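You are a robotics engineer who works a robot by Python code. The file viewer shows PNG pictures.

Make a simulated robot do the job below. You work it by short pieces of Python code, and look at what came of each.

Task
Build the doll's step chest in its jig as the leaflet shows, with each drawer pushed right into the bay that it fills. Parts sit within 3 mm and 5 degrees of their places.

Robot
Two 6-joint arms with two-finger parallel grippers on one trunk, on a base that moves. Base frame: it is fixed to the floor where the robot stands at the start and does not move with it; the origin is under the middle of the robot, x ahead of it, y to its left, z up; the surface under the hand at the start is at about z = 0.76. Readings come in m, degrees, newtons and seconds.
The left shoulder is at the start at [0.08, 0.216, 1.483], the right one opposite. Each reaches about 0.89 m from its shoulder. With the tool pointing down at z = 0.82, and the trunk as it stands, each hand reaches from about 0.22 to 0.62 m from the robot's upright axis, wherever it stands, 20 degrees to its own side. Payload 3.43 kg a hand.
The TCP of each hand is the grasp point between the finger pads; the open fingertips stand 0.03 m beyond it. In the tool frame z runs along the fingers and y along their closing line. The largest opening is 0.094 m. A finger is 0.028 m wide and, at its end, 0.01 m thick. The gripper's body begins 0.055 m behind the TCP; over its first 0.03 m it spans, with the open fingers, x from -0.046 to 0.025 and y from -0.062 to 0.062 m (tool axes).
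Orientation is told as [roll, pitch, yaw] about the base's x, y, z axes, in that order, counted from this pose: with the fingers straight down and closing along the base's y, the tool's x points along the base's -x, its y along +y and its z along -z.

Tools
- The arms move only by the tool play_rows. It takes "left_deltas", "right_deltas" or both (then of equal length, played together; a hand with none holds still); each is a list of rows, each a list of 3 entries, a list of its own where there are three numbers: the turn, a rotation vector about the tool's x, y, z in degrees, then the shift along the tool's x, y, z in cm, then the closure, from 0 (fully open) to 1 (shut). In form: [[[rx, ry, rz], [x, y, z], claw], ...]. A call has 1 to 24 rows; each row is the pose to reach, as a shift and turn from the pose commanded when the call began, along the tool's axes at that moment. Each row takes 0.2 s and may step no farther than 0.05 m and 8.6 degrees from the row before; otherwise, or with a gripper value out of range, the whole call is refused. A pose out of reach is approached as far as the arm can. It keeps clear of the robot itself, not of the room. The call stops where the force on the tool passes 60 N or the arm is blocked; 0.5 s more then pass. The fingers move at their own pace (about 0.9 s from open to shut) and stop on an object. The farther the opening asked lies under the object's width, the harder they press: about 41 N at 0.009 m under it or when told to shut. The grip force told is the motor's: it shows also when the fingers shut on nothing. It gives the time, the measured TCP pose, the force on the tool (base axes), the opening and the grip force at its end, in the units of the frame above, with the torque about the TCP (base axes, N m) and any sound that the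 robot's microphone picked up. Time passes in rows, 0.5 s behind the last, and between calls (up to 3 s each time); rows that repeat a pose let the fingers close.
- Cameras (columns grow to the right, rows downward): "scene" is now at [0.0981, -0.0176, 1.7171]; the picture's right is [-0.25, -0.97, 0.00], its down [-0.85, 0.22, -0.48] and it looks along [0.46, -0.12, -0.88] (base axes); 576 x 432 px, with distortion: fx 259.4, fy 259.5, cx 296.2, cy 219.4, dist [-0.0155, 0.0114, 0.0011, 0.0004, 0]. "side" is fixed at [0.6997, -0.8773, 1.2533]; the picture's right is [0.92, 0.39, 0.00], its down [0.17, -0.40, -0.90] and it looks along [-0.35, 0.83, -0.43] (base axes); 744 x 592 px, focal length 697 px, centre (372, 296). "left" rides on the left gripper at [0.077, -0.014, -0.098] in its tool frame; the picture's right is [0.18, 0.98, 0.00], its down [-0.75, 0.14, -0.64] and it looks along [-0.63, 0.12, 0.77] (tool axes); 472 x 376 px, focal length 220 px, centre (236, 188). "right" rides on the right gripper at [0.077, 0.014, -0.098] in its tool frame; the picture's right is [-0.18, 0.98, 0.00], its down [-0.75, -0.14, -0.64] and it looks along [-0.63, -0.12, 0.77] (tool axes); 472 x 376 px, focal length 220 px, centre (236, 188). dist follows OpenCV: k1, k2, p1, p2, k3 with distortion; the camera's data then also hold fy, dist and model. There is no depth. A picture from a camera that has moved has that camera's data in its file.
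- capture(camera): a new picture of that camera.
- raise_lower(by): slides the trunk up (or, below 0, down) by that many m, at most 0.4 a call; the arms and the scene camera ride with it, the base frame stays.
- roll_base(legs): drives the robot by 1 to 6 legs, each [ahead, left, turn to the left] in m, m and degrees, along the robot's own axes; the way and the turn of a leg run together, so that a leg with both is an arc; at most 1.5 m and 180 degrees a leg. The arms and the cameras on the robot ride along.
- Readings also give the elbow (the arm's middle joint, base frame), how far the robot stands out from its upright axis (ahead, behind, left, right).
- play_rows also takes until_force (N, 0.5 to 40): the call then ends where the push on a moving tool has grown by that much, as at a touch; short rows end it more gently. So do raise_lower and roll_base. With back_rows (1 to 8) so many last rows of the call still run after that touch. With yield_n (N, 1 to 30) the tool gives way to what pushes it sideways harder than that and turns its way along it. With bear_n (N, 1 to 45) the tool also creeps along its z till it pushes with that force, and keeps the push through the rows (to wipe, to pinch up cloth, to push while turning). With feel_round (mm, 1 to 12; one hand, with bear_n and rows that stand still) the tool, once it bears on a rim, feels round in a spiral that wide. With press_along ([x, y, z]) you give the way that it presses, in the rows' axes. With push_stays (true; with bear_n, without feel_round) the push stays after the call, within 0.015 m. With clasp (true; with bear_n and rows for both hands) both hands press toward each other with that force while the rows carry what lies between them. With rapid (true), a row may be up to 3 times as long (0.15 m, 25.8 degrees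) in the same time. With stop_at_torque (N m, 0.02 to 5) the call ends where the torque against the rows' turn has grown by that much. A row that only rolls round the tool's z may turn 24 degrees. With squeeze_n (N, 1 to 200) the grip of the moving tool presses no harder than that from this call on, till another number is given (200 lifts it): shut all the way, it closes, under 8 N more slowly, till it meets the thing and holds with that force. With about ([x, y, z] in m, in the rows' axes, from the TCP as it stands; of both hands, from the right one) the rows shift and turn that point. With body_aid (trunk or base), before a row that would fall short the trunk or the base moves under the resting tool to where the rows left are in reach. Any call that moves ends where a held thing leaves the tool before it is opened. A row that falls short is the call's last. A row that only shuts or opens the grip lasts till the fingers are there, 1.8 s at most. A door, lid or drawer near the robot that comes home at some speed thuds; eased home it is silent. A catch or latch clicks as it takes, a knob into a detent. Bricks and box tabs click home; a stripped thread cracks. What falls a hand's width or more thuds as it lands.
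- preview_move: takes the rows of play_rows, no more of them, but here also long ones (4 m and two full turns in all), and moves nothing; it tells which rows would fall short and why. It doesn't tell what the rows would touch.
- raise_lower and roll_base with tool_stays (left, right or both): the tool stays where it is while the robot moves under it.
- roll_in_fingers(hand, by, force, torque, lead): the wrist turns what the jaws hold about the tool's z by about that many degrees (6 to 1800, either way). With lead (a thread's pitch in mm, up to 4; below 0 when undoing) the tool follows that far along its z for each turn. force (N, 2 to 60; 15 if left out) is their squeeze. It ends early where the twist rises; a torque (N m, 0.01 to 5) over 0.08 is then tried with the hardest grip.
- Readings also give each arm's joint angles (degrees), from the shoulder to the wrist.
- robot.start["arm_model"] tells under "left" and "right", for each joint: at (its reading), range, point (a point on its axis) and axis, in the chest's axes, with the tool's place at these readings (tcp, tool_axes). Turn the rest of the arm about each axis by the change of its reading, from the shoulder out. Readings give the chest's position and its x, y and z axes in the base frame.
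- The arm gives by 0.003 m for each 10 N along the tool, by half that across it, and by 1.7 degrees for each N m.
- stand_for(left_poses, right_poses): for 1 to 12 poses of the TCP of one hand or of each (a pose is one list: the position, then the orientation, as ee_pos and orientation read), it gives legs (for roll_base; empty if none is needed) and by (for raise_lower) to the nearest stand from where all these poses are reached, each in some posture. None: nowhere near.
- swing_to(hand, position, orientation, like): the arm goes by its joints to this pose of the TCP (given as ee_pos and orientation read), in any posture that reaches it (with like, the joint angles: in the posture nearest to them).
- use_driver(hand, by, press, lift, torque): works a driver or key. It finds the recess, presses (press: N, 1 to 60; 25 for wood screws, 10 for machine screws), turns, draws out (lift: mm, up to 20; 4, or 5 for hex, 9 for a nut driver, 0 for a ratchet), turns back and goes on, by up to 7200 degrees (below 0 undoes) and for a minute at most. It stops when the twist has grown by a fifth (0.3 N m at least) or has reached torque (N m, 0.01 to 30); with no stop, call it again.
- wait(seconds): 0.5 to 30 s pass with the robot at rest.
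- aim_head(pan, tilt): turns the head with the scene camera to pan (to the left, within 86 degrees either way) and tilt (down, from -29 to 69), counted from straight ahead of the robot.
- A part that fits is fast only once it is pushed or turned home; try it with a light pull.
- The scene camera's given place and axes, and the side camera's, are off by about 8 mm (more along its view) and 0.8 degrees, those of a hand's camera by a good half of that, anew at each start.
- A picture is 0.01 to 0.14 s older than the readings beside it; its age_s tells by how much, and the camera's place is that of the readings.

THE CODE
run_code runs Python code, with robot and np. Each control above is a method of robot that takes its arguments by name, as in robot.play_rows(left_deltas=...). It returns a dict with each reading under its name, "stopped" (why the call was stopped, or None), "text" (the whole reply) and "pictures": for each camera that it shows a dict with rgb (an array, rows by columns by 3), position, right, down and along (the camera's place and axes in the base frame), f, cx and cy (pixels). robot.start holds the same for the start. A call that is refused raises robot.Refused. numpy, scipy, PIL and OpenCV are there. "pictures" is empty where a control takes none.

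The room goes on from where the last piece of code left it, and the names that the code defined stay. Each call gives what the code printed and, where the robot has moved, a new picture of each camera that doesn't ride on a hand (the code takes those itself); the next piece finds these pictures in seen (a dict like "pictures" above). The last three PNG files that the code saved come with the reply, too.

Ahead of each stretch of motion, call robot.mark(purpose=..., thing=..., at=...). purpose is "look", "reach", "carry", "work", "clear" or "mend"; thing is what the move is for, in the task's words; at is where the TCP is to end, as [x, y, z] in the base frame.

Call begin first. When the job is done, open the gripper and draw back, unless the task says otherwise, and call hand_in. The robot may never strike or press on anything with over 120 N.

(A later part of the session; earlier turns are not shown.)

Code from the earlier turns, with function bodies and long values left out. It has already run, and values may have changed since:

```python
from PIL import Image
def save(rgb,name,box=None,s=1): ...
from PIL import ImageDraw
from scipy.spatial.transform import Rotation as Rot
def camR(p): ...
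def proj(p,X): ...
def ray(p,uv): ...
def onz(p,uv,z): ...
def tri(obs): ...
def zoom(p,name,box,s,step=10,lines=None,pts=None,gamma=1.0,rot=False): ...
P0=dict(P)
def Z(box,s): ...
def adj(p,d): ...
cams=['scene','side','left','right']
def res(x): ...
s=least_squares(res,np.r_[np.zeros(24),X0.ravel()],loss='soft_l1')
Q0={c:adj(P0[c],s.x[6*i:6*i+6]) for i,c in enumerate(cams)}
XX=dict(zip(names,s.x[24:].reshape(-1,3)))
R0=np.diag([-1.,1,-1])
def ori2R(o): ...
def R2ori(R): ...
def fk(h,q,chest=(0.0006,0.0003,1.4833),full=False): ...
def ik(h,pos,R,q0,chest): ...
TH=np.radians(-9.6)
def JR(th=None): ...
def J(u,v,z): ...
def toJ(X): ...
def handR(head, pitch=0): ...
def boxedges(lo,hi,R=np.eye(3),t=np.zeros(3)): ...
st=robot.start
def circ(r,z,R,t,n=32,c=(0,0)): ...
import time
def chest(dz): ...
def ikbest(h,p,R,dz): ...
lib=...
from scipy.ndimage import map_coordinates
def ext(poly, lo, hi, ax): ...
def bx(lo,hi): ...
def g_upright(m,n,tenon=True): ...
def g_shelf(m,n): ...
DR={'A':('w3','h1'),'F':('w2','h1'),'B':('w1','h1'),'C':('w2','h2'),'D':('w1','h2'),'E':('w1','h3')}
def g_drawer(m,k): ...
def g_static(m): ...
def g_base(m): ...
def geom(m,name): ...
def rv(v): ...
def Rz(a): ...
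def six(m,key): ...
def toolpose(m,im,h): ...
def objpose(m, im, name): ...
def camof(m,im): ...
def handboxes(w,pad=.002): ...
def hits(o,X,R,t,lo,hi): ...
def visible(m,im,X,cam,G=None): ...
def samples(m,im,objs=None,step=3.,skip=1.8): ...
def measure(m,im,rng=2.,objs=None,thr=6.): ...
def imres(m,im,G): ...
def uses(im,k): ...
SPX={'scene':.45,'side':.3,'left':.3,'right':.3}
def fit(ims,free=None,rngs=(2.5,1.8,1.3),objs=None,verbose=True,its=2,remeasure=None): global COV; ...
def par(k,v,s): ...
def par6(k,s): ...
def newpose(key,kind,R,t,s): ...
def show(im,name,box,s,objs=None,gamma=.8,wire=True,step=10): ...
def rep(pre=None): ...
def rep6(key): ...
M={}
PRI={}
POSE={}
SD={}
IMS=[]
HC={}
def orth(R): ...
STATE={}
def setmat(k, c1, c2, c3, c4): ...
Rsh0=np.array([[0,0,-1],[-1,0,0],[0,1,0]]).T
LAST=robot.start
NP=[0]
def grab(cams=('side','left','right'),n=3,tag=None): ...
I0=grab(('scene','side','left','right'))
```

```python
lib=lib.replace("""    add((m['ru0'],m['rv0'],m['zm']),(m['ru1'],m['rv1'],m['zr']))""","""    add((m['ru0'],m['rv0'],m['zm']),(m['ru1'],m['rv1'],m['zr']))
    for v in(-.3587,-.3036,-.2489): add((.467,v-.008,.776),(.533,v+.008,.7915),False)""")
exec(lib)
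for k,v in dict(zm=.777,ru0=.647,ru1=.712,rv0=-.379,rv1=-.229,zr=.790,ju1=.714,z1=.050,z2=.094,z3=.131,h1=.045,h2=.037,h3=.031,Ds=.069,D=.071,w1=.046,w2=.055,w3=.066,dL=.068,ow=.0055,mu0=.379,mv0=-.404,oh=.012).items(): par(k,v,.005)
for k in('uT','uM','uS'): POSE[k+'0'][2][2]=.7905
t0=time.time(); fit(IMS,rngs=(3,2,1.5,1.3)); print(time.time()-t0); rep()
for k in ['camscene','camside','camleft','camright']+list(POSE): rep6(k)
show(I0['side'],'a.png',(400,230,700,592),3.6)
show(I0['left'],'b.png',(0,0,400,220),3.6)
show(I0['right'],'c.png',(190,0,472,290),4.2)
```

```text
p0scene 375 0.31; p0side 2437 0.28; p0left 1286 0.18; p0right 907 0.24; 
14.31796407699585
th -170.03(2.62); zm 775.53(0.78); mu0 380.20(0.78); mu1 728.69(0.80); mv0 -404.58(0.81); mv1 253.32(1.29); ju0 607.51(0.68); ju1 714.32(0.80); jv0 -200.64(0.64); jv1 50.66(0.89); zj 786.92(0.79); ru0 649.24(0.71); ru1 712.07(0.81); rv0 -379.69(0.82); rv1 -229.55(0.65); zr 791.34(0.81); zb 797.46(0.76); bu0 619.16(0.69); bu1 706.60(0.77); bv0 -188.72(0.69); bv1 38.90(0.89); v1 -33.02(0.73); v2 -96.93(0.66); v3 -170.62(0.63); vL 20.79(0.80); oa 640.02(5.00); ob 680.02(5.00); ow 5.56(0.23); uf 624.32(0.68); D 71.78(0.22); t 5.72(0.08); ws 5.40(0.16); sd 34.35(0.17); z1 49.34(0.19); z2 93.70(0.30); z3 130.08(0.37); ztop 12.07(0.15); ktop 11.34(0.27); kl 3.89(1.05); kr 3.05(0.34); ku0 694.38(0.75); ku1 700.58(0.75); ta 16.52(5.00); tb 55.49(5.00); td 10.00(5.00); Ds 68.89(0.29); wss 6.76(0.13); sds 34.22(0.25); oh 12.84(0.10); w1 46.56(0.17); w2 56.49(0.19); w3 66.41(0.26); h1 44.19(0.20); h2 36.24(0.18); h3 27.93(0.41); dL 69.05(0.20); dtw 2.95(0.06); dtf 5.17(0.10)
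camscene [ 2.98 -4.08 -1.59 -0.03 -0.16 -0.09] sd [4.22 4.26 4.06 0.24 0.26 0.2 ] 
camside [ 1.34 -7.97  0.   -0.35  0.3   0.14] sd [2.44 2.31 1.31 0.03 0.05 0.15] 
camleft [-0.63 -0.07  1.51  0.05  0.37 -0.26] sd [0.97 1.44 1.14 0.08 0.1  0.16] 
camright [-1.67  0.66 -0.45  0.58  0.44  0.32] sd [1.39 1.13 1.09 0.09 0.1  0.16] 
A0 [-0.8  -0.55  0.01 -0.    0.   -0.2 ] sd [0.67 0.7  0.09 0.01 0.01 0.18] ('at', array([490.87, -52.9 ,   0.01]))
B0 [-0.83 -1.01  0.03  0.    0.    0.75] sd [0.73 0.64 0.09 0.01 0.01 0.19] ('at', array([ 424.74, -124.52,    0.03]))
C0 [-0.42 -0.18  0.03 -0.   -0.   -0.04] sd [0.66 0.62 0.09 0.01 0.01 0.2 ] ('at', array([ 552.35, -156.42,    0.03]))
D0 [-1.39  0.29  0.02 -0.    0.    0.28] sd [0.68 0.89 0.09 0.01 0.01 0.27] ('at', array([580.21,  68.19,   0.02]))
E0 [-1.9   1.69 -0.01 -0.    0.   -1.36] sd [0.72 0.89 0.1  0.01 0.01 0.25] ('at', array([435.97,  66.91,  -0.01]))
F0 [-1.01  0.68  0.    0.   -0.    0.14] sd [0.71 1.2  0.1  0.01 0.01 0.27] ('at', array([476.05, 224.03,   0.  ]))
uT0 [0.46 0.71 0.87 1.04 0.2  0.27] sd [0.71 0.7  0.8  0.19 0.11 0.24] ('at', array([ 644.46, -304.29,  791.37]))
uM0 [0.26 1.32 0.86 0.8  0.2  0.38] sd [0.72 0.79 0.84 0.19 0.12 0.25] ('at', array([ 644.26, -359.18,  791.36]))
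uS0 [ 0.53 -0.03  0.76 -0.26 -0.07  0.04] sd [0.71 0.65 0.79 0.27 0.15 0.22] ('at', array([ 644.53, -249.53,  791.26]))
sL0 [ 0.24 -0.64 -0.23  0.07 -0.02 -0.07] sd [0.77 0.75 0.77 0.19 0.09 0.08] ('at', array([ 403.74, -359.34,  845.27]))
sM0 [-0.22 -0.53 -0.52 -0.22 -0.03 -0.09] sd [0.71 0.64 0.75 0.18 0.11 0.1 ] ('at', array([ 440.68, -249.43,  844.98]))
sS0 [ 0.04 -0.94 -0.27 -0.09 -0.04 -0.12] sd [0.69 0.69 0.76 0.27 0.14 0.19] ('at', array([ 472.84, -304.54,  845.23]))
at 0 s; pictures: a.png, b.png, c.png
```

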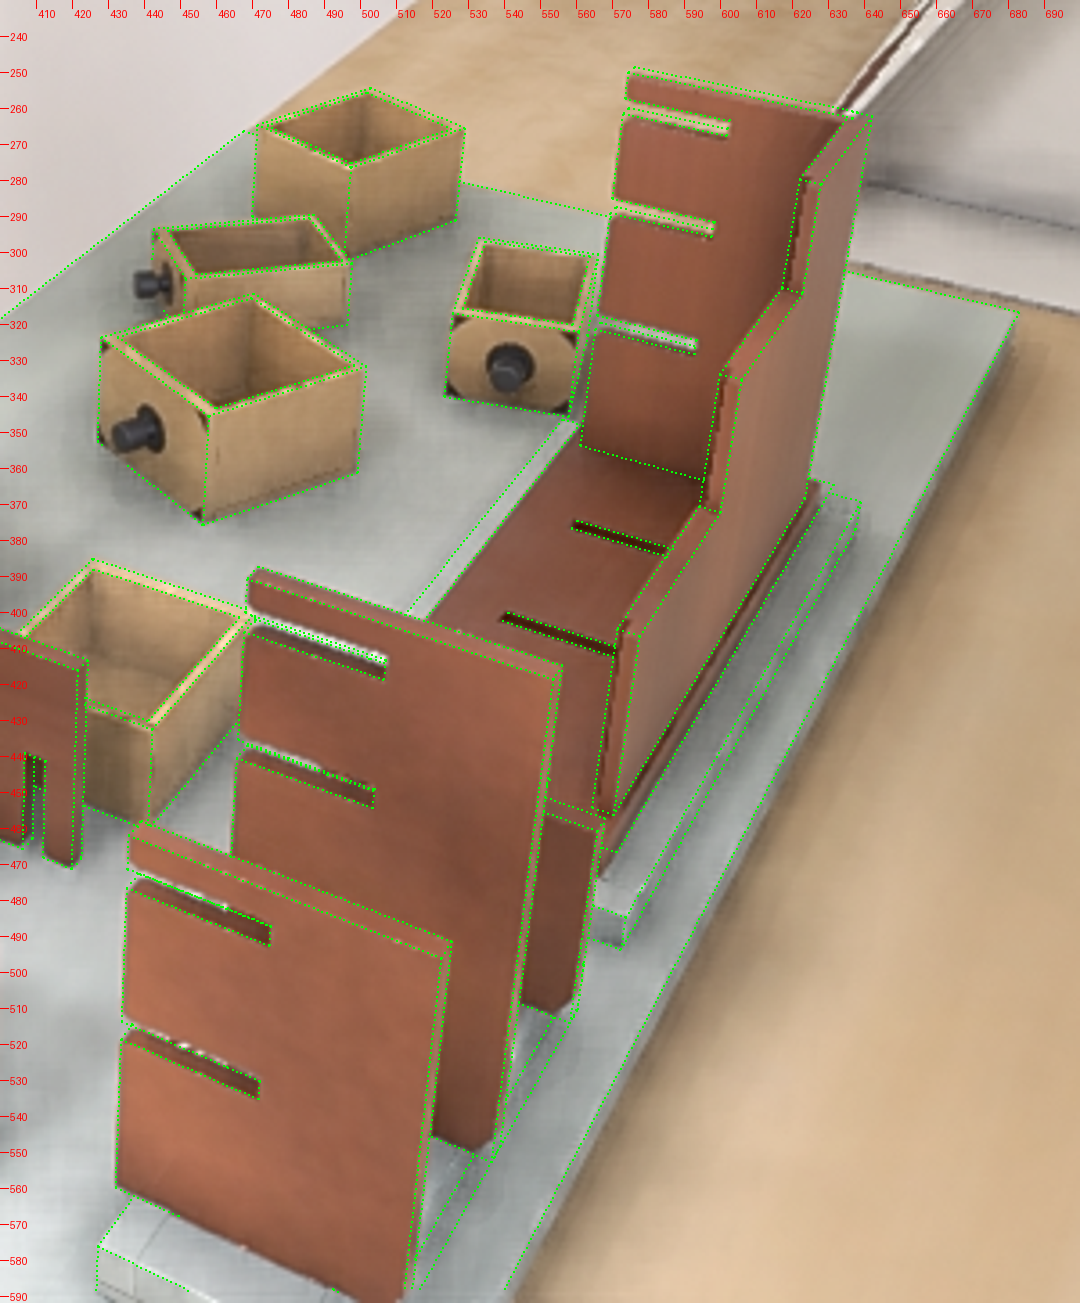

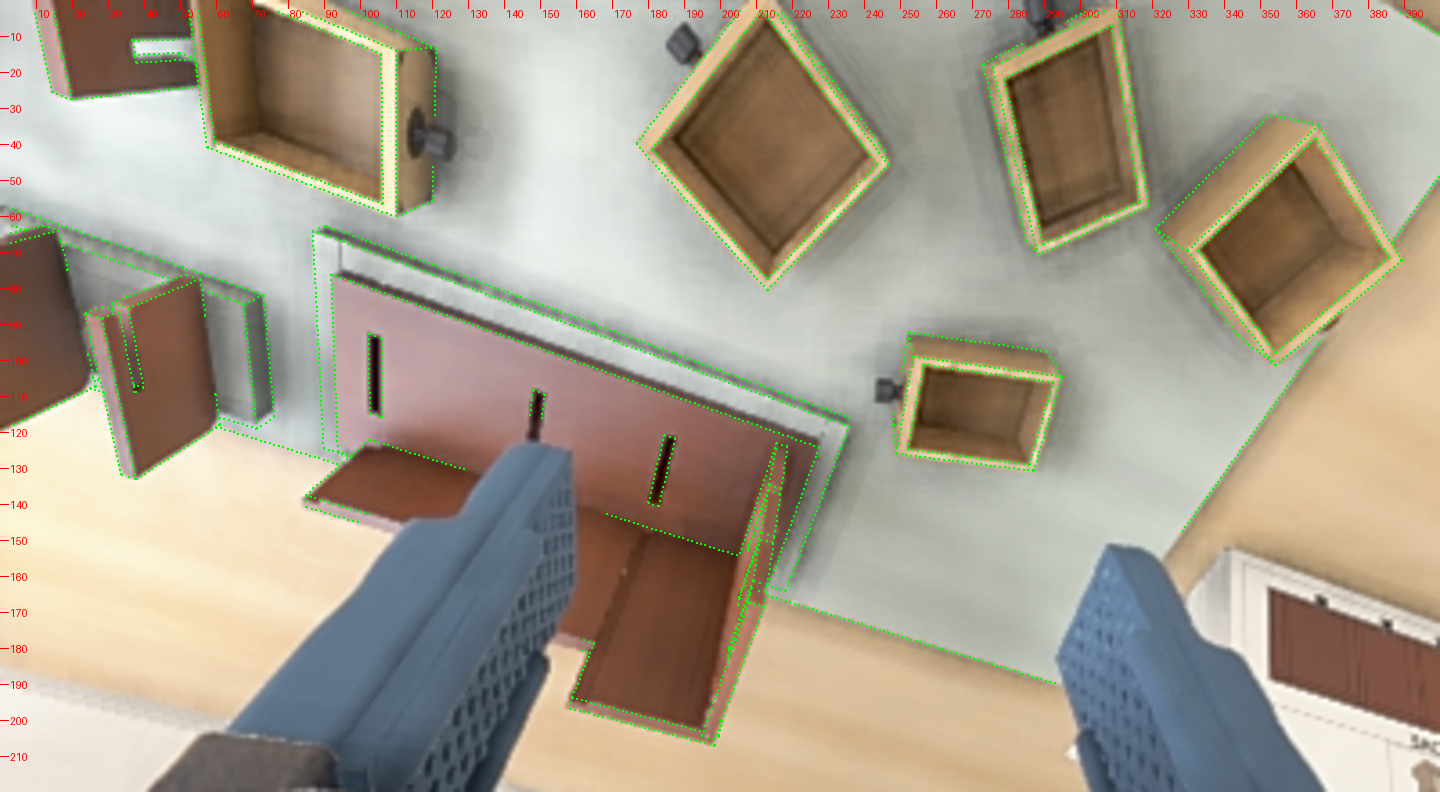

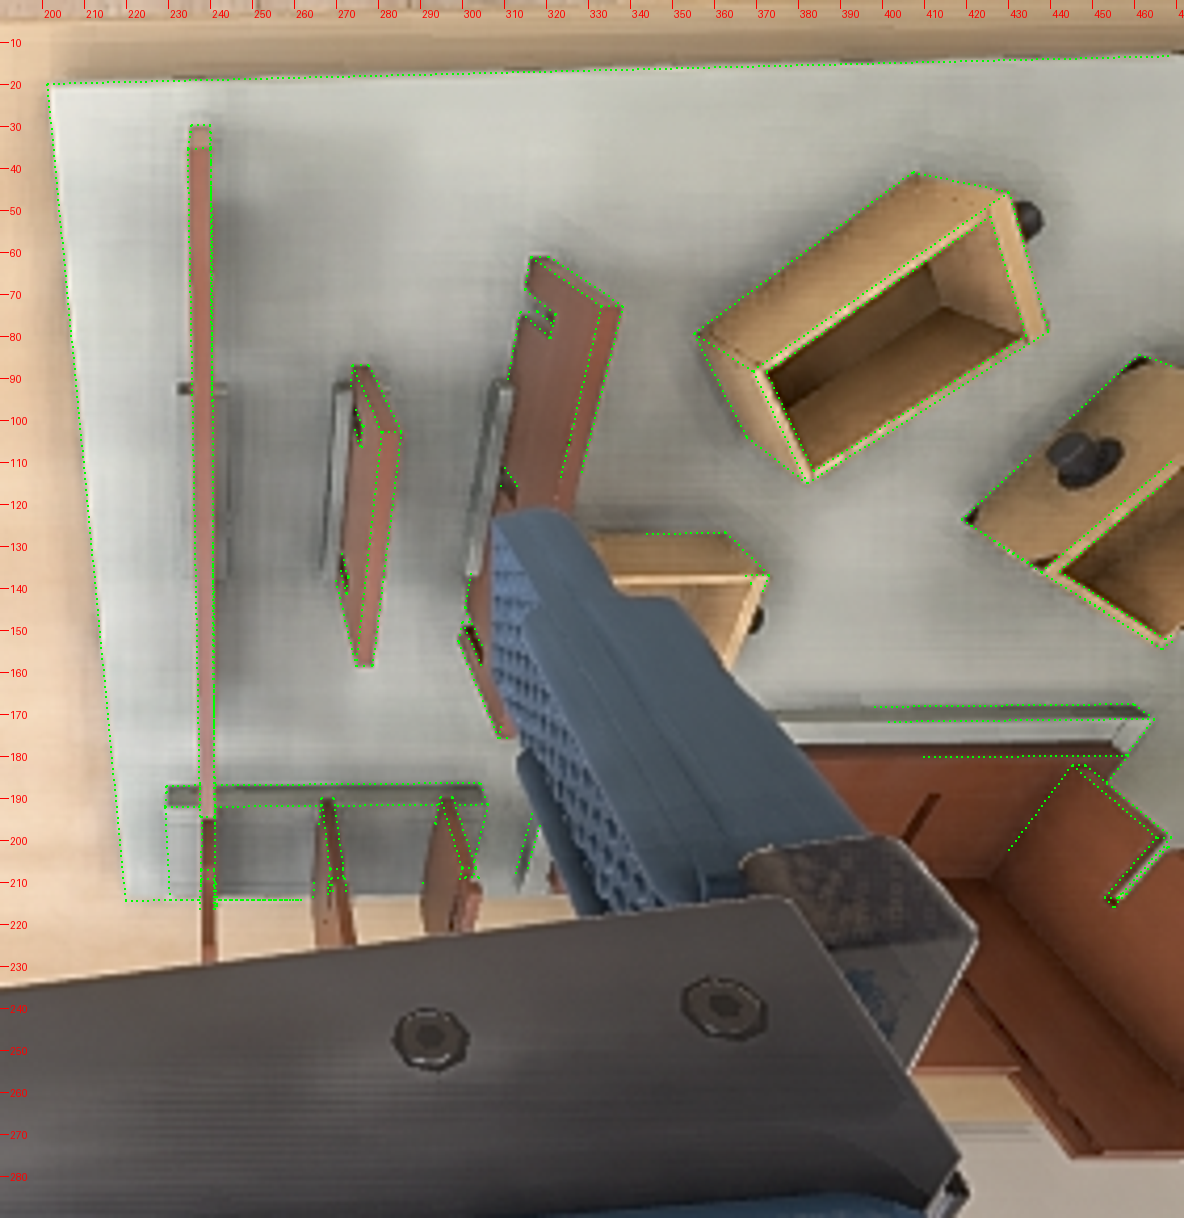

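```python
lib2=r'''
from scipy.spatial.transform import Slerp
def meas(h,r=None):
    r=r or LAST; return np.array(r[h+'_ee_pos'],float),ori2R(r[h+'_orientation'])
def claw(w): return float(np.clip(1-w/.094,0,1))
def Jp(u,v,z): return Rz(M['th'])@np.array([u,v,z],float)
def jR(head=0,pitch=0): return handR(np.degrees(M['th'])+head,pitch)
def inJ(X): return np.asarray(X)@Rz(M['th'])
def dense(h,wps,v,w,blend):
    W=[(CMD[h][0],CMD[h][1],CL[h])]
    for p in wps: W.append((np.array(p[0],float),p[1] if p[1] is not None else W[-1][1],p[2] if len(p)>2 and p[2] is not None else W[-1][2]))
    Pp=[W[0][0]];Q=[Rot.from_matrix(W[0][1]).as_quat()];C=[W[0][2]]
    for i,(a,b) in enumerate(zip(W[:-1],W[1:])):
        vi=wps[i][3] if len(wps[i])>3 else v
        ang=np.degrees(Rot.from_matrix(a[1].T@b[1]).magnitude())
        T=max(np.linalg.norm(b[0]-a[0])/vi,ang/w,abs(b[2]-a[2])/.25,.05); n=int(np.ceil(T*20))
        sl=Slerp([0,1],Rot.from_matrix([a[1],b[1]]))
        for s in np.arange(1,n+1)/n:
            q=sl(s).as_quat(); q=q*np.sign(q@Q[-1]); Pp.append(a[0]+s*(b[0]-a[0])); Q.append(q); C.append(a[2]+s*(b[2]-a[2]))
    A=np.c_[Pp,Q,C]; k=int(blend*20)
    if k>1:
        A=np.r_[[A[0]]*k,A,[A[-1]]*k]; ker=np.ones(k+1)/(k+1)
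        A=np.stack([np.convolve(A[:,j],ker,'valid') for j in range(8)],1)
    return A
def plan(left=None,right=None,v=.036,w=7.,blend=2.,n=None):
    D={h:dense(h,wp,v,w,blend) for h,wp in(('left',left),('right',right)) if wp}
    n=n or max(int(np.ceil((len(A)-1)/20)) for A in D.values()); out={}
    for h,A in D.items():
        s=np.arange(1,n+1)/n*(len(A)-1); B=np.stack([np.interp(s,np.arange(len(A)),A[:,j]) for j in range(8)],1)
        out[h]=[(b[:3],Rot.from_quat(b[3:7]).as_matrix(),float(np.clip(b[7],0,1))) for b in B]
    return out
def torows(h,poses):
    p0,R0_=CMD[h]
    return [[np.round(np.degrees(Rot.from_matrix(R0_.T@R).as_rotvec()),4).tolist(),np.round((p-p0)@R0_*100,4).tolist(),round(c,4)] for p,R,c in poses]
def status(r=None,hs=('left','right')):
    r=r or LAST
    for h in hs:
        p,R=meas(h,r); dp=(p-CMD[h][0])*1000; dr=np.degrees(Rot.from_matrix(R@CMD[h][1].T).as_rotvec())
        print(h,'uvz',np.round(inJ(p)*1000,1),'err',np.round(inJ(dp),1),np.round(inJ(dr),2),'F',np.round(inJ(r[h+'_ft_force']),1),'M',np.round(inJ(r[h+'_moment']),2),'w',r[h+'_width'],'grip',r[h+'_finger_force'],'q',np.round(r[h+'_joint angles']).astype(int).tolist())
    ex=[l for l in r['text'].split('\n') if not any(l.startswith(k) for k in('left_','right_','trunk travel','robot x','stands out','chest ','head pan','clock'))]
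    print('t',r['clock'],'stopped',r['stopped'],'chest z',r['chest position'][2],ex)
def preview(pl):
    kw={}
    for h,ps in pl.items():
        idx=np.unique(np.round(np.linspace(0,len(ps)-1,min(24,len(ps)))).astype(int)); kw[h+'_deltas']=torows(h,[ps[i] for i in idx])
    print('rows',len(ps),robot.preview_move(**kw)['text'])
def play(pl,quiet=False,**kw):
    global LAST
    n=len(next(iter(pl.values()))); k=int(np.ceil(n/24)); cuts=np.round(np.linspace(0,n,k+1)).astype(int)
    for a,b in zip(cuts[:-1],cuts[1:]):
        r=robot.play_rows(**{h+'_deltas':torows(h,ps[a:b]) for h,ps in pl.items()},**kw); LAST=r; LOG.append(r['text'])
        for h,ps in pl.items():
            CL[h]=ps[b-1][2]; CMD[h]=ps[b-1][:2]
        if r['stopped'] or any(x in kw for x in('yield_n','bear_n')):
            if not quiet: status(r,tuple(pl))
            for h in pl: CMD[h]=meas(h,r)
            if r['stopped']: return r
            continue
    if not quiet and not any(x in kw for x in('yield_n','bear_n')): status(r,tuple(pl))
    return r
def trunk(by,**kw):
    global LAST
    LAST=robot.raise_lower(by=by,**kw); LOG.append(LAST['text'])
    for h in CMD:
        if kw.get('tool_stays') not in(h,'both'): CMD[h]=(CMD[h][0]+[0,0,by],CMD[h][1])
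    status()
def grip(h,c,**kw): return play({h:[(CMD[h][0],CMD[h][1],c)]},**kw)
def cur(name):
    im=dict(pk='none',state=STATE)
    key=STATE[name]; kind,Rn,tn=POSE[key]; d=six(M,key); R=rv(d[3:])@Rn; t=tn+d[:3]; Rj=Rz(M['th'])
    if kind=='mat': t=t+[0,0,M['zm']]
    if kind in('jig','mat'): return Rj@R,Rj@t
    return R,t   # in the tool frame
def mark(purpose,thing,at): robot.mark(purpose=purpose,thing=thing,at=[round(float(x),4) for x in at])
'''
exec(lib2); LOG=[]
CMD={h:meas(h) for h in('left','right')}; CL={'left':0.,'right':0.}
CMD['left']=(CMD['left'][0],R0.copy()); CMD['right']=(CMD['right'][0],R0.copy())
def drawer_grasp(k,pitch,lead=.024,low=.011):
    R,t=cur(k); s,c=np.sin(np.radians(pitch)),np.cos(np.radians(pitch))
    x=lead-(.03*s+.014*c); z=low+(.03*c+.014*abs(s))
    return t+R@np.array([x,0,z]), R@handR(0,pitch)
gp,gR=drawer_grasp('A',25); print(gp,R2ori(gR))
pre=gp+np.array([0,0,.06])
print('leaflet',[np.round(inJ(onz(camof(M,I0['scene']),uv,.76)),3) for uv in[(212,228),(108,237),(216,190)]])
preview(plan(left=[(pre+[0,0,.075],gR,claw(.088))]))
print(ikbest('left',gp,gR,-.075),ikbest('left',pre+[0,0,.075],gR,0))
```

```text
[ 0.474  -0.1363  0.8197] [  0.    -25.     52.904]
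leaflet [array([0.613, 0.302, 0.76 ]), array([0.607, 0.723, 0.76 ]), array([0.804, 0.298, 0.76 ])]
rows 11 every row is in reach
(array([-51.,  39.,   0.,  30., -25., -77., 111.]), np.float64(0.0), np.True_) (array([-51.,  33.,   0.,  53., -24., -92., 104.]), np.float64(0.0), np.True_)
at 0 s; pictures: scene, side
```

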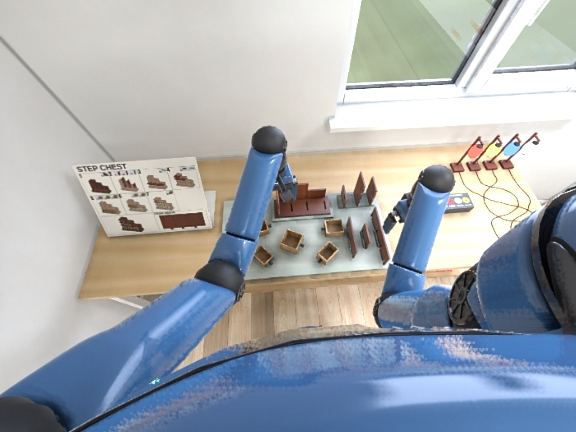

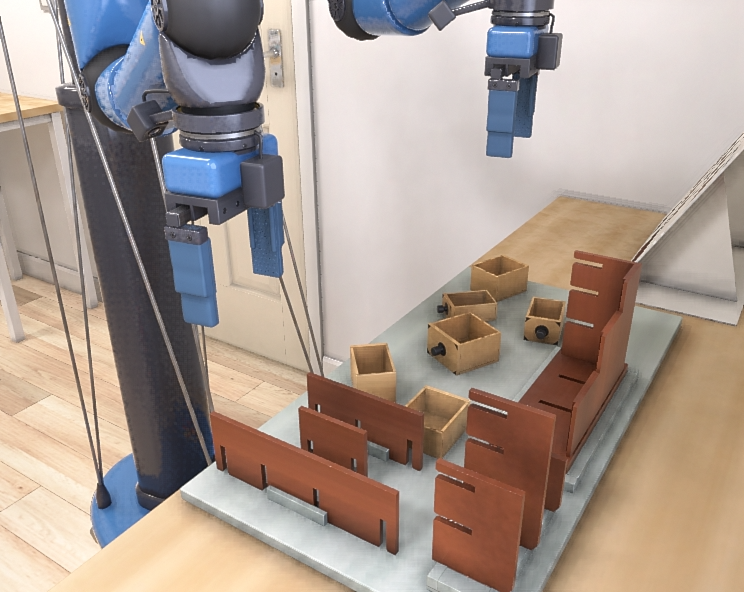

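```python
mark('reach','widest drawer',gp)
play(plan(left=[(pre+[0,0,.075],gR,claw(.088))]))
I1=grab()
for h in('left','right'):
    p,R=meas(h); print(h,np.round(camR(I1[h]['p'])@R,4),(I1[h]['p']['position']-p)@R)
trunk(-.075)
I2=grab(('scene','side','left','right'))
for h in('left','right'):
    p,R=meas(h); print(h,np.round(camR(I2[h]['p'])@R,4),(I2[h]['p']['position']-p)@R)
show(I1['left'],'a.png',(0,0,472,260),3)
show(I2['left'],'b.png',(0,0,472,260),3)
show(I2['right'],'c.png',(150,0,472,290),4)
```

```text
left uvz [489.7 -54.3 954.9] err [-0.6 -0.2  0.2] [ 0.  -0.  -0.1] F [ 1.1 -0.2 -0.1] M [-0.02 -0.02 -0.01] w 0.0879 grip 0.1 q [-51, 33, 0, 54, -24, -92, 104]
t 2.8 stopped None chest z 1.4833 ["left joints allow a turn about the tool's z of: [270.0, -60.0]"]
left [[ 0.1824  0.9832  0.0005]
 [-0.7539  0.1402 -0.6419]
 [-0.6312  0.1167  0.7668]] [ 0.0759 -0.0136 -0.0984]
right [[-0.1845  0.9828  0.0018]
 [-0.7525 -0.1401 -0.6435]
 [-0.6322 -0.1201  0.7654]] [ 0.077   0.0145 -0.0973]
left uvz [490.1 -53.8 879.6] err [-0.2  0.4 -0.1] [-0.05  0.13 -0.16] F [ 0.2 -0.2 -0.8] M [ 0.   -0.02  0.01] w 0.0879 grip 0.0 q [-51, 33, 0, 54, -24, -92, 104]
right uvz [ 444.4 -360.1  946.6] err [ 0.2 -0.6  1.2] [ 0.08  0.12 -0.  ] F [-0.8  0.8 -0.7] M [ 0.03  0.01 -0.01] w 0.094 grip 0.1 q [36, 4, 0, 111, 0, -115, -36]
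t 4.2 stopped None chest z 1.4081 []
left [[ 0.1831  0.9831  0.    ]
 [-0.7539  0.1404 -0.6418]
 [-0.6309  0.1175  0.7669]] [ 0.0758 -0.015  -0.0973]
right [[-0.1866  0.9824  0.0011]
 [-0.752  -0.1421 -0.6436]
 [-0.6322 -0.1209  0.7653]] [ 0.0776  0.0154 -0.0961]
at 4 s; pictures: scene, side, a.png, b.png, c.png
```

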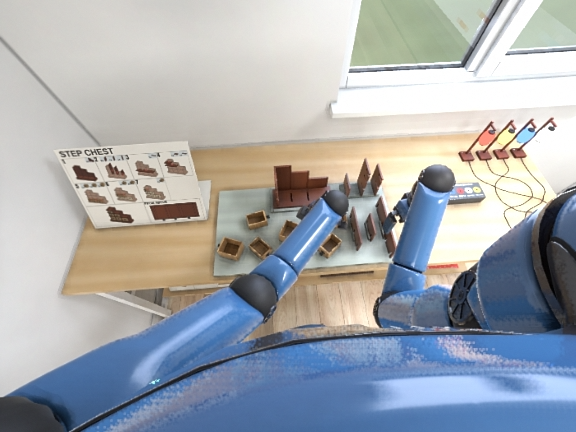

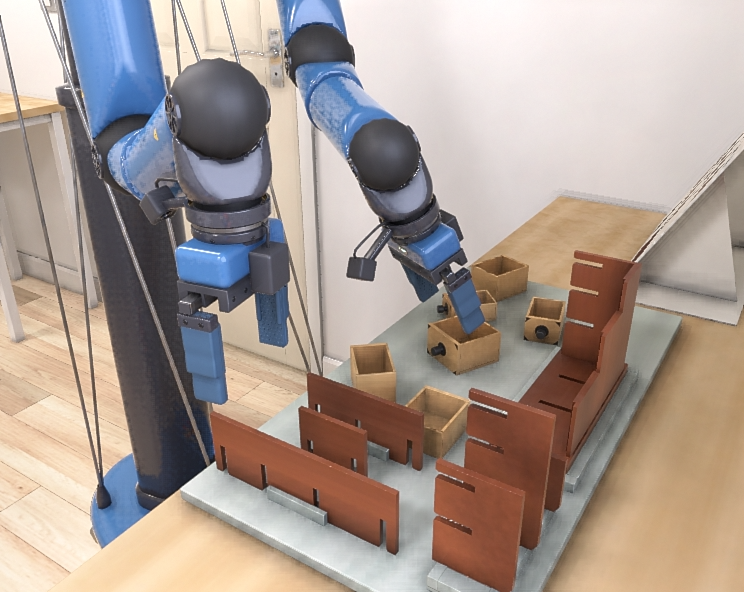

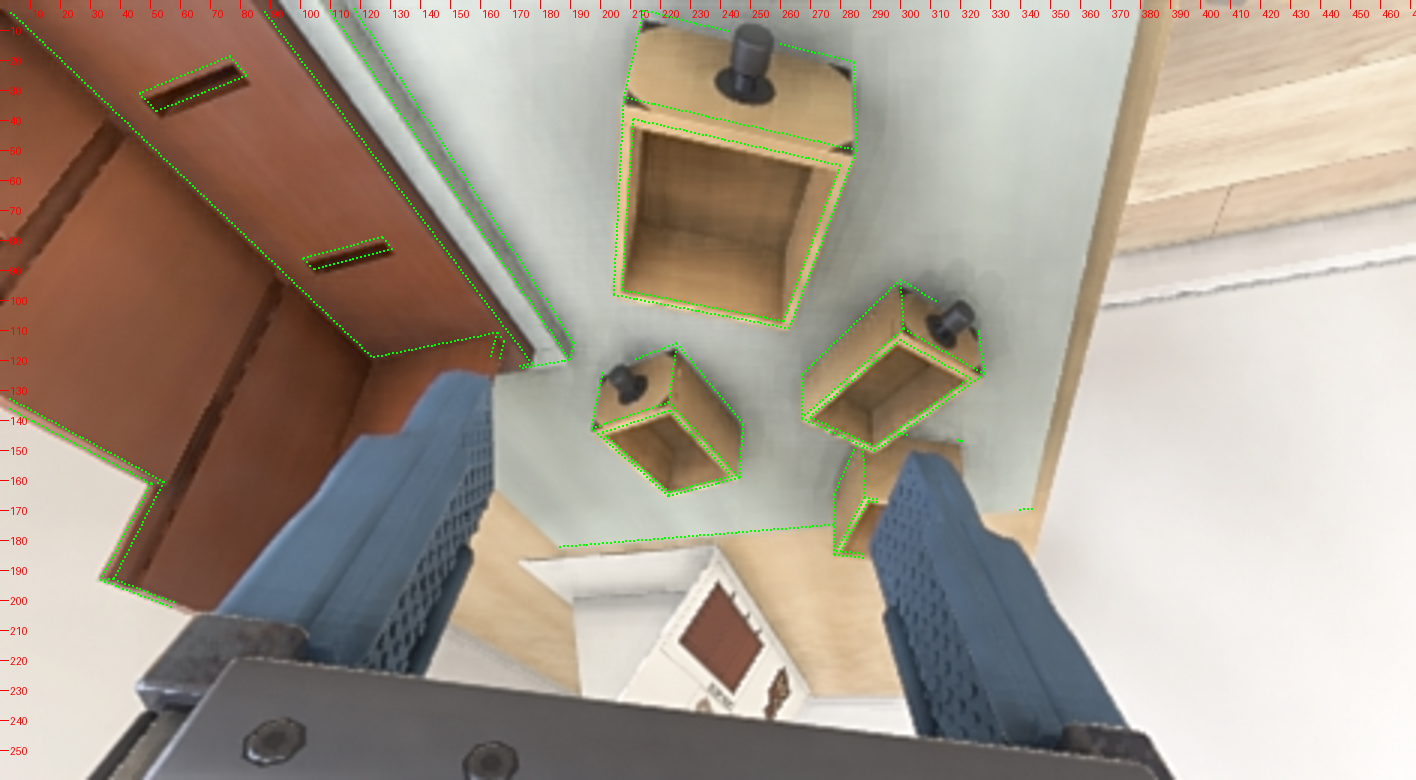

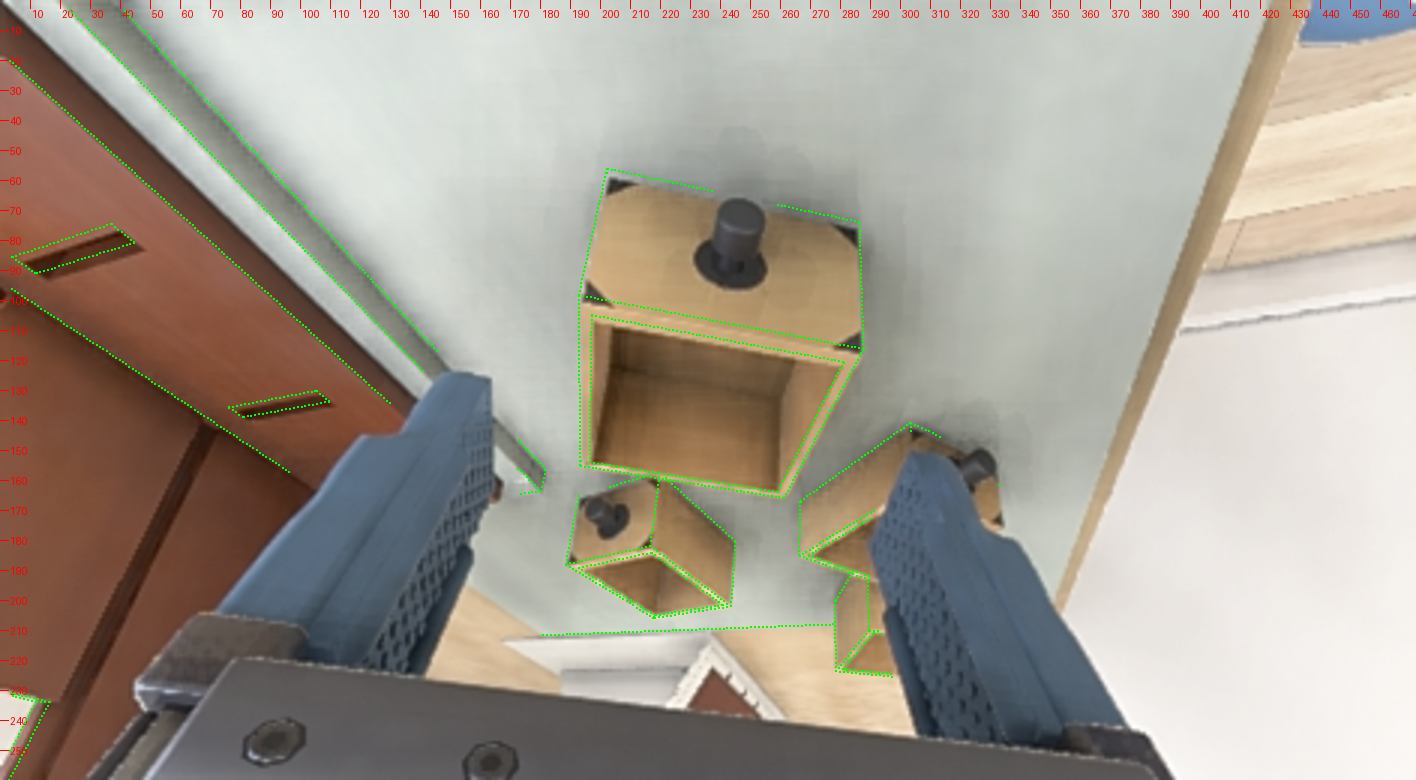

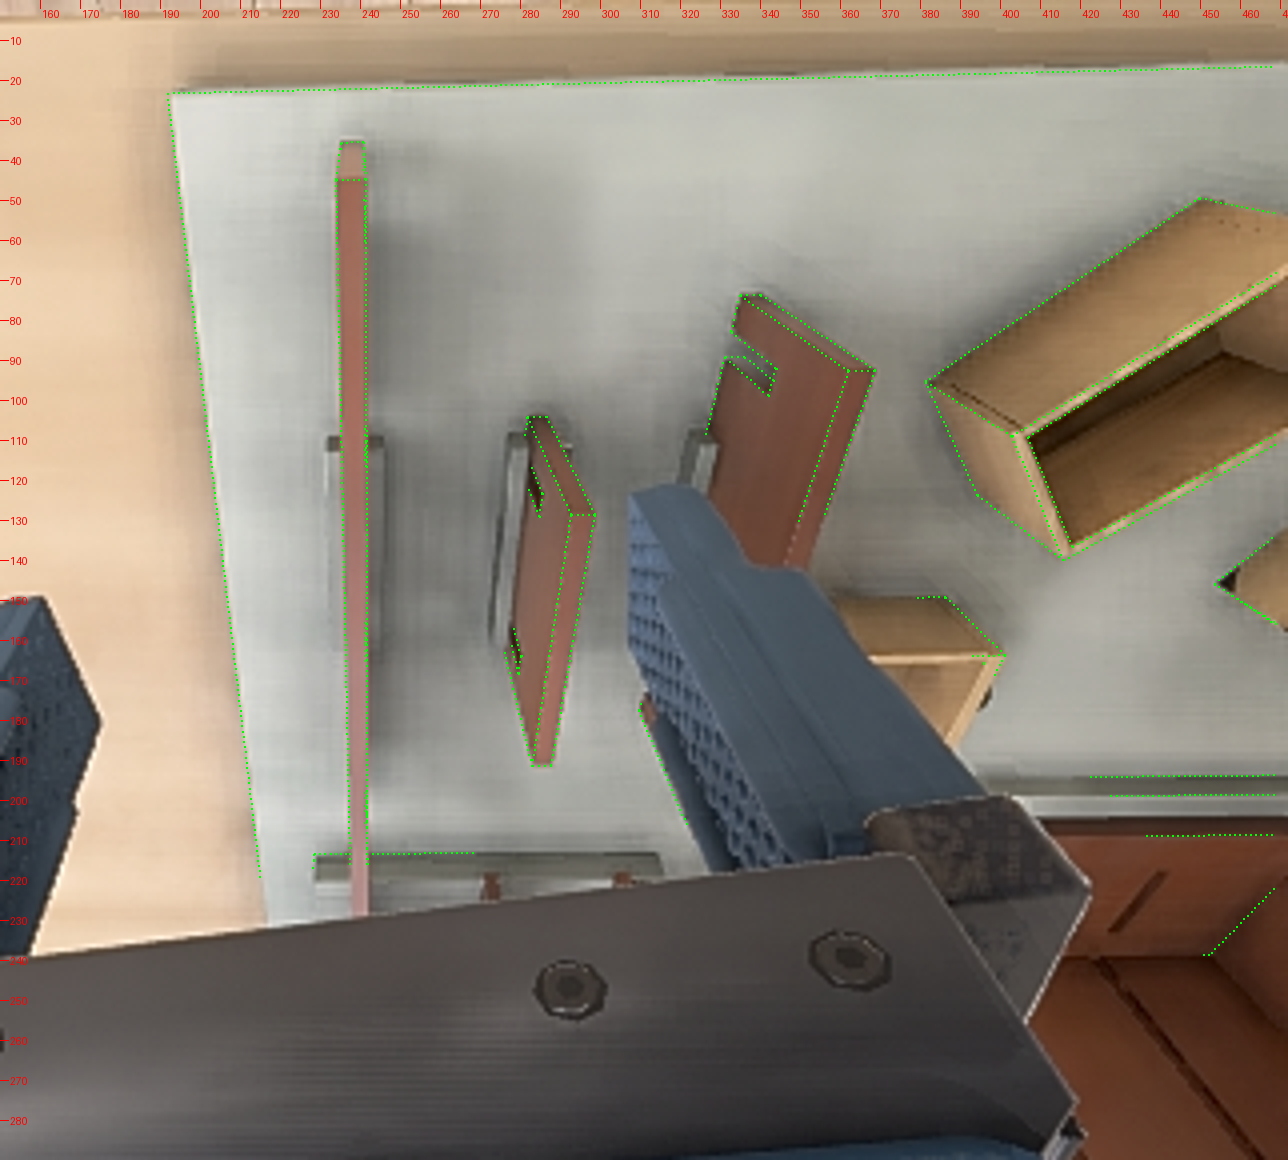

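```python
for I in(I0,I1,I2):
    for h in('left','right'):
        p=I[h]['p']; print(h,p['position'],p['right'],p['along'],I[h][h][0])
print(I2['scene']['p']['position'],I2['scene']['p']['along'],I0['scene']['p']['position'],I0['scene']['p']['along'])
zoom(I1['left']['p'],'a.png',(0,0,180,210),6.5,gamma=.7)
zoom(I2['scene']['p'],'b.png',(50,135,215,235),8)
```

```text
left [ 0.4514 -0.0828  1.1811] [-0.1817  0.9834 -0.0004] [ 0.6315  0.1163 -0.7665] [ 0.5275 -0.0684  1.0829]
right [ 0.3001 -0.4153  1.1179] [ 0.1845  0.9828 -0.0004] [ 0.6311 -0.1188 -0.7666] [ 0.377  -0.4295  1.0204]
left [ 0.4175 -0.2325  1.012 ] [-0.883   0.4629 -0.0775] [ 0.4489  0.7843 -0.4282] [ 0.4734 -0.1364  0.9549]
right [ 0.3003 -0.4153  1.1176] [ 0.1845  0.9828 -0.0004] [ 0.6309 -0.1188 -0.7668] [ 0.3771 -0.4296  1.0201]
left [ 0.4195 -0.2324  0.9359] [-0.8831  0.4631 -0.0755] [ 0.4479  0.784  -0.4297] [ 0.4739 -0.1359  0.8796]
right [ 0.2997 -0.4149  1.0429] [0.1866 0.9825 0.0003] [ 0.6308 -0.1196 -0.7667] [ 0.3771 -0.4301  0.9466]
[ 0.0981 -0.0177  1.6425] [ 0.4619 -0.119  -0.8789] [ 0.0981 -0.0176  1.7171] [ 0.4619 -0.1191 -0.8789]
at 4 s; pictures: a.png, b.png
```

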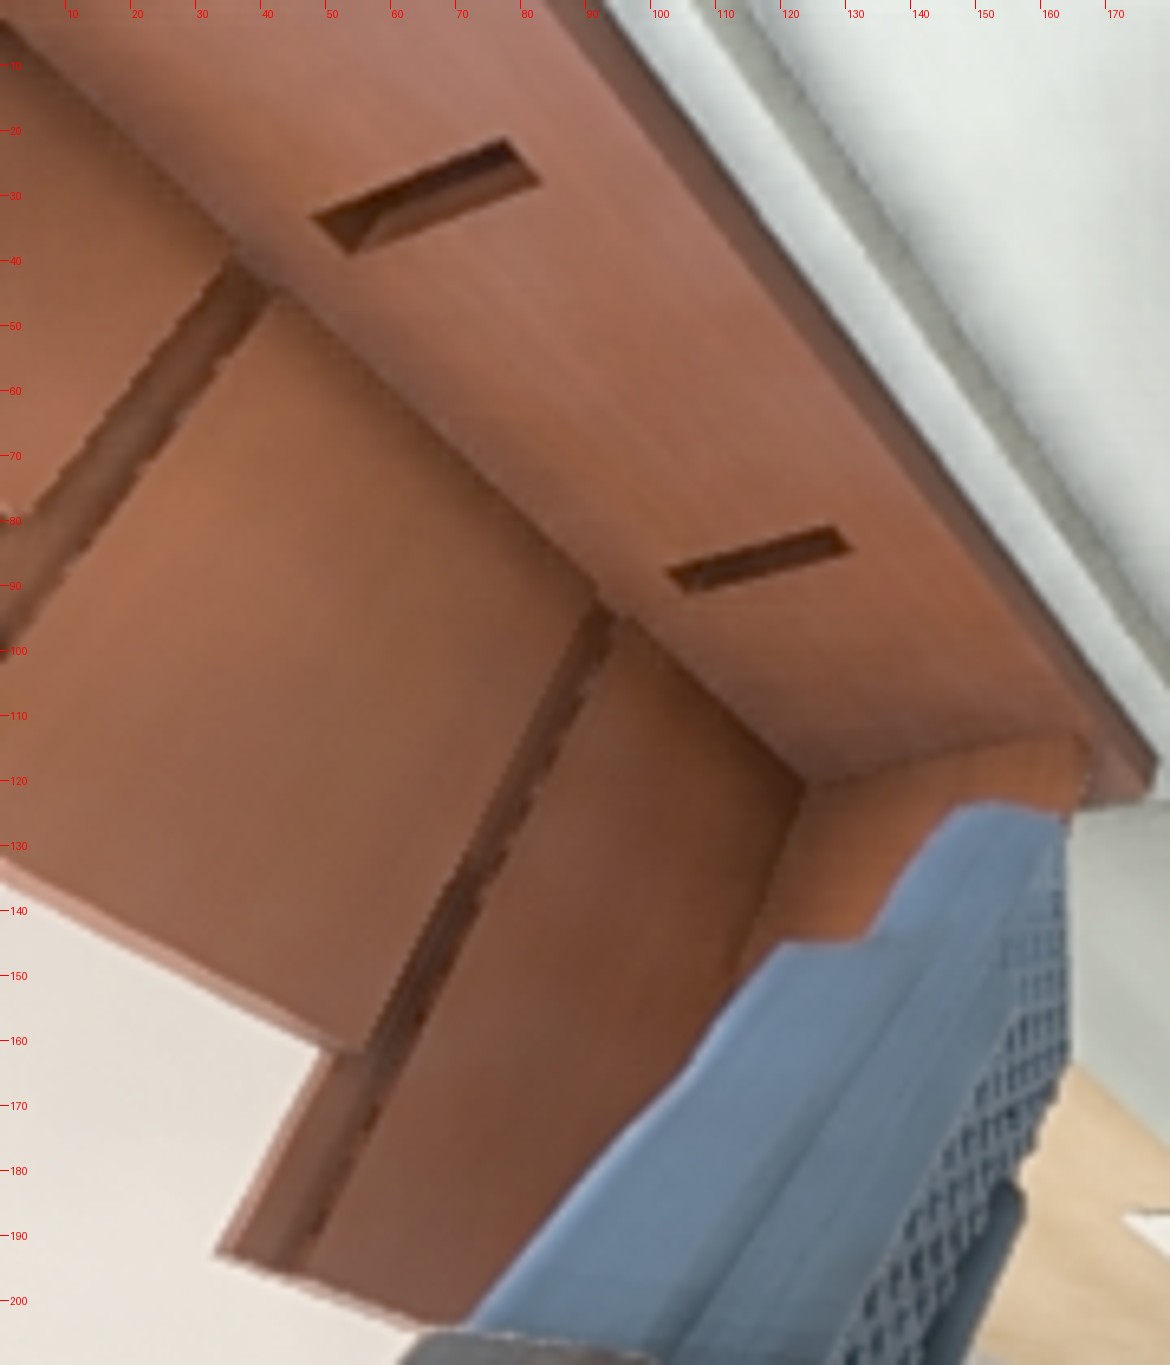

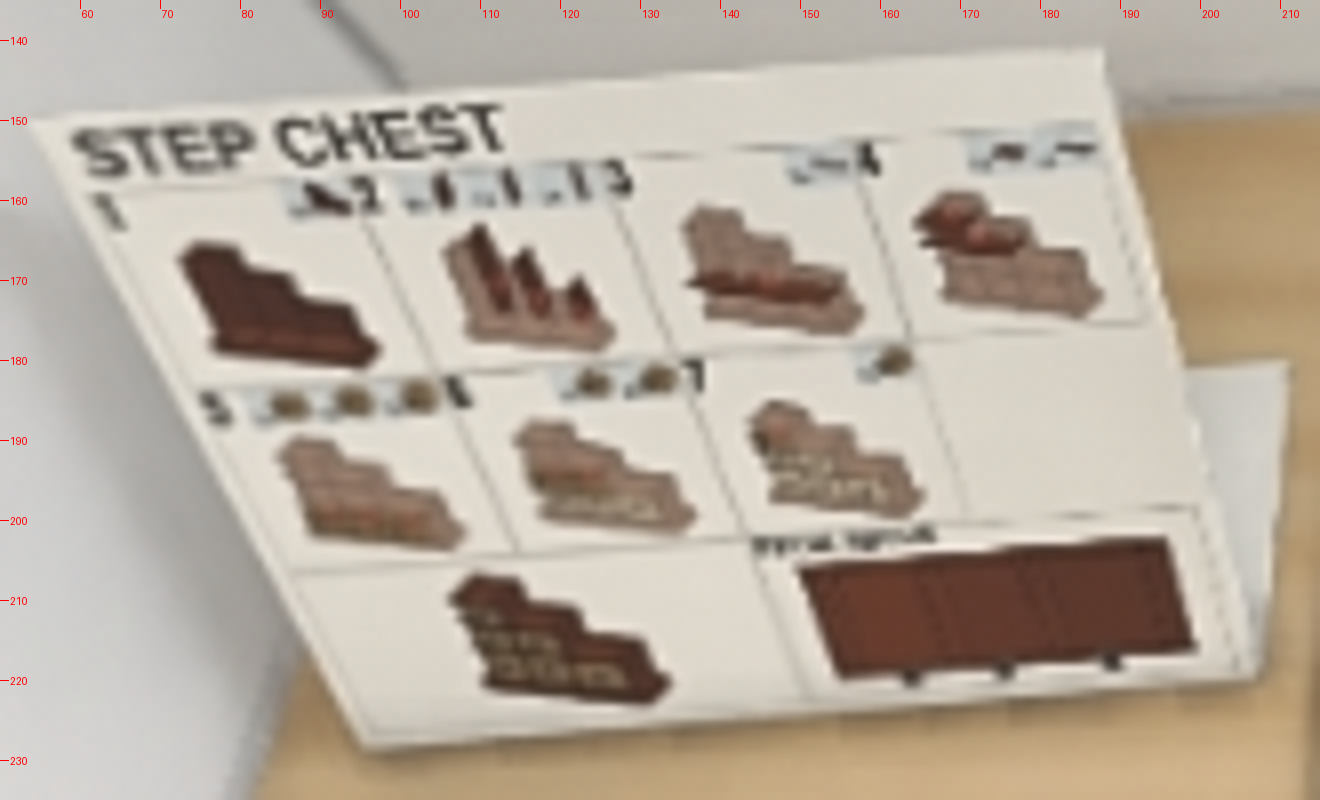

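```python
lib=lib.replace("""    E+=ext(poly,m['ku0'],m['ku1'],0)
    for i in range(3): B.append(((m['ku0'],V[i+1],zb),(m['ku1'],V[0],H[i])))""","""    ug=m['kug']; gw=m['gw']
    for i in range(len(poly)-1):
        a,b=poly[i],poly[i+1]; E+=[[(m['ku1'],*a),(m['ku1'],*b)]]
        if i in(2,4,6): E+=[[(ug,*a),(ug,*b)]]
    vv=[m[k] for k in('vL','v1','v2','v3')]
    for i in range(3):
        B.append(((ug,V[i+1],zb),(m['ku1'],V[0],H[i])))
        a,b=vv[i+1]+gw/2,vv[i]-(gw/2 if i else m['t']/2); B.append(((m['ku0'],a,zb),(ug+.001,b,H[i])))
        r=[(m['ku0'],a,zb),(m['ku0'],a,H[i]),(m['ku0'],b,H[i]),(m['ku0'],b,zb)]; E.extend([[r[j],r[(j+1)%4]] for j in range(4)])""")
lib=lib.replace("""    D,t,ws,sd=m['D'],m['t'],m['ws'],m['sd']""","""    D,t,ws,sd=m['D'],m['t'],m['ws'],m['sd']""").replace("poly+=[(0,H),(D,H),(D,0)]","poly+=[(0,H),(D,H),(D,.005),(D-.005,0)]")
exec(lib)
par('kug',.6972,.003); par('gw',.006,.002); par('ku0',.694,.005)
def camtool(p,h):
    R=(HC[h][0].T@camR(p)).T; return np.asarray(p['position'])-R@HC[h][1],R
def fuse(ims):
    for h in('left','right'):
        own=[im for im in ims.values() if im['cam']==h]
        if not own: continue
        p1,R1_=own[0][h]; p2,R2=camtool(own[0]['p'],h)
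        p=.7*p1+.3*p2; R=rv(.5*Rot.from_matrix(R2@R1_.T).as_rotvec())@R1_
        for im in ims.values(): im[h]=(p,R); im[h+'cmd']=CMD[h]
for I in(I0,I1,I2): fuse(I)
fit(IMS,rngs=(5,3.5,2.5,1.8,1.3)); rep()
for k in ['camscene','camside','camleft','camright']+list(POSE)+['p%d%s'%(i,h) for i in range(3) for h in('left','right')]: rep6(k)
show(I1['left'],'a.png',(0,0,340,210),4)
show(I2['left'],'b.png',(0,0,340,230),4)
```

```text
p0scene 376 0.3; p0side 2409 0.26; p0left 1320 0.2; p0right 892 0.23; p1side 2383 0.25; p1left 873 0.19; p1right 891 0.23; p2scene 349 0.3; p2side 2295 0.25; p2left 735 0.2; p2right 689 0.22; 
th -168.78(1.39); zm 775.70(0.72); mu0 379.04(0.58); mu1 728.82(0.53); mv0 -405.15(0.73); mv1 254.56(0.96); ju0 607.09(0.46); ju1 714.47(0.53); jv0 -200.32(0.59); jv1 51.54(0.72); zj 787.10(0.72); ru0 649.17(0.48); ru1 712.83(0.53); rv0 -380.17(0.73); rv1 -229.29(0.61); zr 791.80(0.75); zb 797.83(0.71); bu0 618.81(0.46); bu1 706.63(0.51); bv0 -188.43(0.66); bv1 39.45(0.74); v1 -32.41(0.62); v2 -96.43(0.59); v3 -170.32(0.58); vL 21.43(0.67); oa 638.98(0.50); ob 678.86(0.54); ow 6.08(0.09); uf 624.03(0.46); D 71.95(0.15); t 5.80(0.05); ws 4.92(0.10); sd 34.42(0.11); z1 49.85(0.15); z2 94.26(0.20); z3 130.46(0.26); ztop 12.51(0.09); ktop 10.82(0.15); kl 3.19(0.72); kr 4.87(0.10); ku0 693.74(0.50); ku1 700.64(0.50); ta 16.46(5.00); tb 55.50(5.00); td 10.00(5.00); Ds 69.12(0.19); wss 6.77(0.08); sds 34.32(0.16); oh 12.95(0.06); w1 46.67(0.12); w2 56.66(0.14); w3 66.60(0.16); h1 44.26(0.12); h2 36.29(0.12); h3 28.07(0.23); dL 69.11(0.14); dtw 2.92(0.04); dtf 5.18(0.07); kug 696.76(0.52); gw 6.39(0.11)
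camscene [ 2.06 -1.38 -3.18 -0.15 -0.22 -0.1 ] sd [3.41 2.93 2.75 0.16 0.22 0.13] 
camside [ 2.68 -8.59  2.6  -0.4   0.26  0.24] sd [1.16 1.65 1.05 0.02 0.03 0.08] 
camleft [ 0.73  0.66  0.25 -0.02  0.35 -0.36] sd [0.55 0.56 0.84 0.05 0.05 0.08] 
camright [-1.31  0.85 -2.13  0.6   0.44  0.17] sd [0.93 0.72 0.86 0.05 0.06 0.09] 
A0 [-1.52 -0.09 -0.   -0.    0.   -0.08] sd [0.48 0.6  0.08 0.01 0.01 0.09] ('at', array([490.16, -52.44,  -0.  ]))
B0 [-1.65 -0.92  0.11  0.    0.    0.78] sd [0.53 0.58 0.09 0.01 0.01 0.11] ('at', array([ 423.91, -124.43,    0.11]))
C0 [-0.99  0.17  0.06 -0.    0.    0.03] sd [0.45 0.57 0.08 0.01 0.01 0.13] ('at', array([ 551.78, -156.07,    0.06]))
D0 [-2.01  1.36  0.02 -0.   -0.    0.18] sd [0.46 0.71 0.08 0.01 0.01 0.16] ('at', array([579.59,  69.27,   0.02]))
E0 [-2.9   2.43 -0.01 -0.    0.   -1.36] sd [0.53 0.71 0.09 0.01 0.01 0.18] ('at', array([434.97,  67.65,  -0.01]))
F0 [-1.91  1.95 -0.    0.    0.    0.09] sd [0.51 0.9  0.09 0.01 0.01 0.21] ('at', array([475.16, 225.3 ,  -0.  ]))
uT0 [0.11 0.58 1.16 1.15 0.33 0.55] sd [0.48 0.64 0.73 0.11 0.07 0.16] ('at', array([ 644.11, -304.42,  791.66]))
uM0 [0.02 1.13 1.15 1.1  0.38 0.62] sd [0.49 0.71 0.76 0.11 0.08 0.19] ('at', array([ 644.02, -359.37,  791.65]))
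uS0 [ 0.13  0.03 -0.14  0.06  0.01  0.2 ] sd [0.5  0.65 0.74 0.35 0.15 0.23] ('at', array([ 644.13, -249.47,  790.36]))
sL0 [-0.52 -1.15  0.22  0.03  0.02  0.04] sd [0.56 0.68 0.71 0.11 0.06 0.05] ('at', array([ 402.98, -359.85,  845.72]))
sM0 [-1.   -0.58 -0.19 -0.25 -0.07 -0.02] sd [0.52 0.6  0.71 0.11 0.08 0.06] ('at', array([ 439.9 , -249.48,  845.31]))
sS0 [-0.64 -1.17  0.17 -0.17 -0.08 -0.04] sd [0.5  0.64 0.71 0.15 0.11 0.1 ] ('at', array([ 472.16, -304.77,  845.67]))
p0left [ 0.18  0.19 -0.13  0.01 -0.02  0.06] sd [0.36 0.35 0.32 0.05 0.05 0.04] 
p0right [-0.15  0.14 -0.12  0.01 -0.   -0.02] sd [0.27 0.26 0.28 0.04 0.05 0.04] 
p1left [ 0.08  0.15 -0.36 -0.02  0.03 -0.03] sd [0.28 0.27 0.26 0.04 0.05 0.04] 
p1right [-0.13  0.13 -0.1   0.01 -0.   -0.02] sd [0.27 0.26 0.28 0.04 0.05 0.04] 
p2left [-0.08 -0.45  0.39  0.    0.   -0.01] sd [0.29 0.27 0.29 0.04 0.04 0.04] 
p2right [ 0.31 -0.25  0.26 -0.03  0.02  0.03] sd [0.26 0.25 0.28 0.04 0.05 0.04]
at 4 s; pictures: a.png, b.png
```

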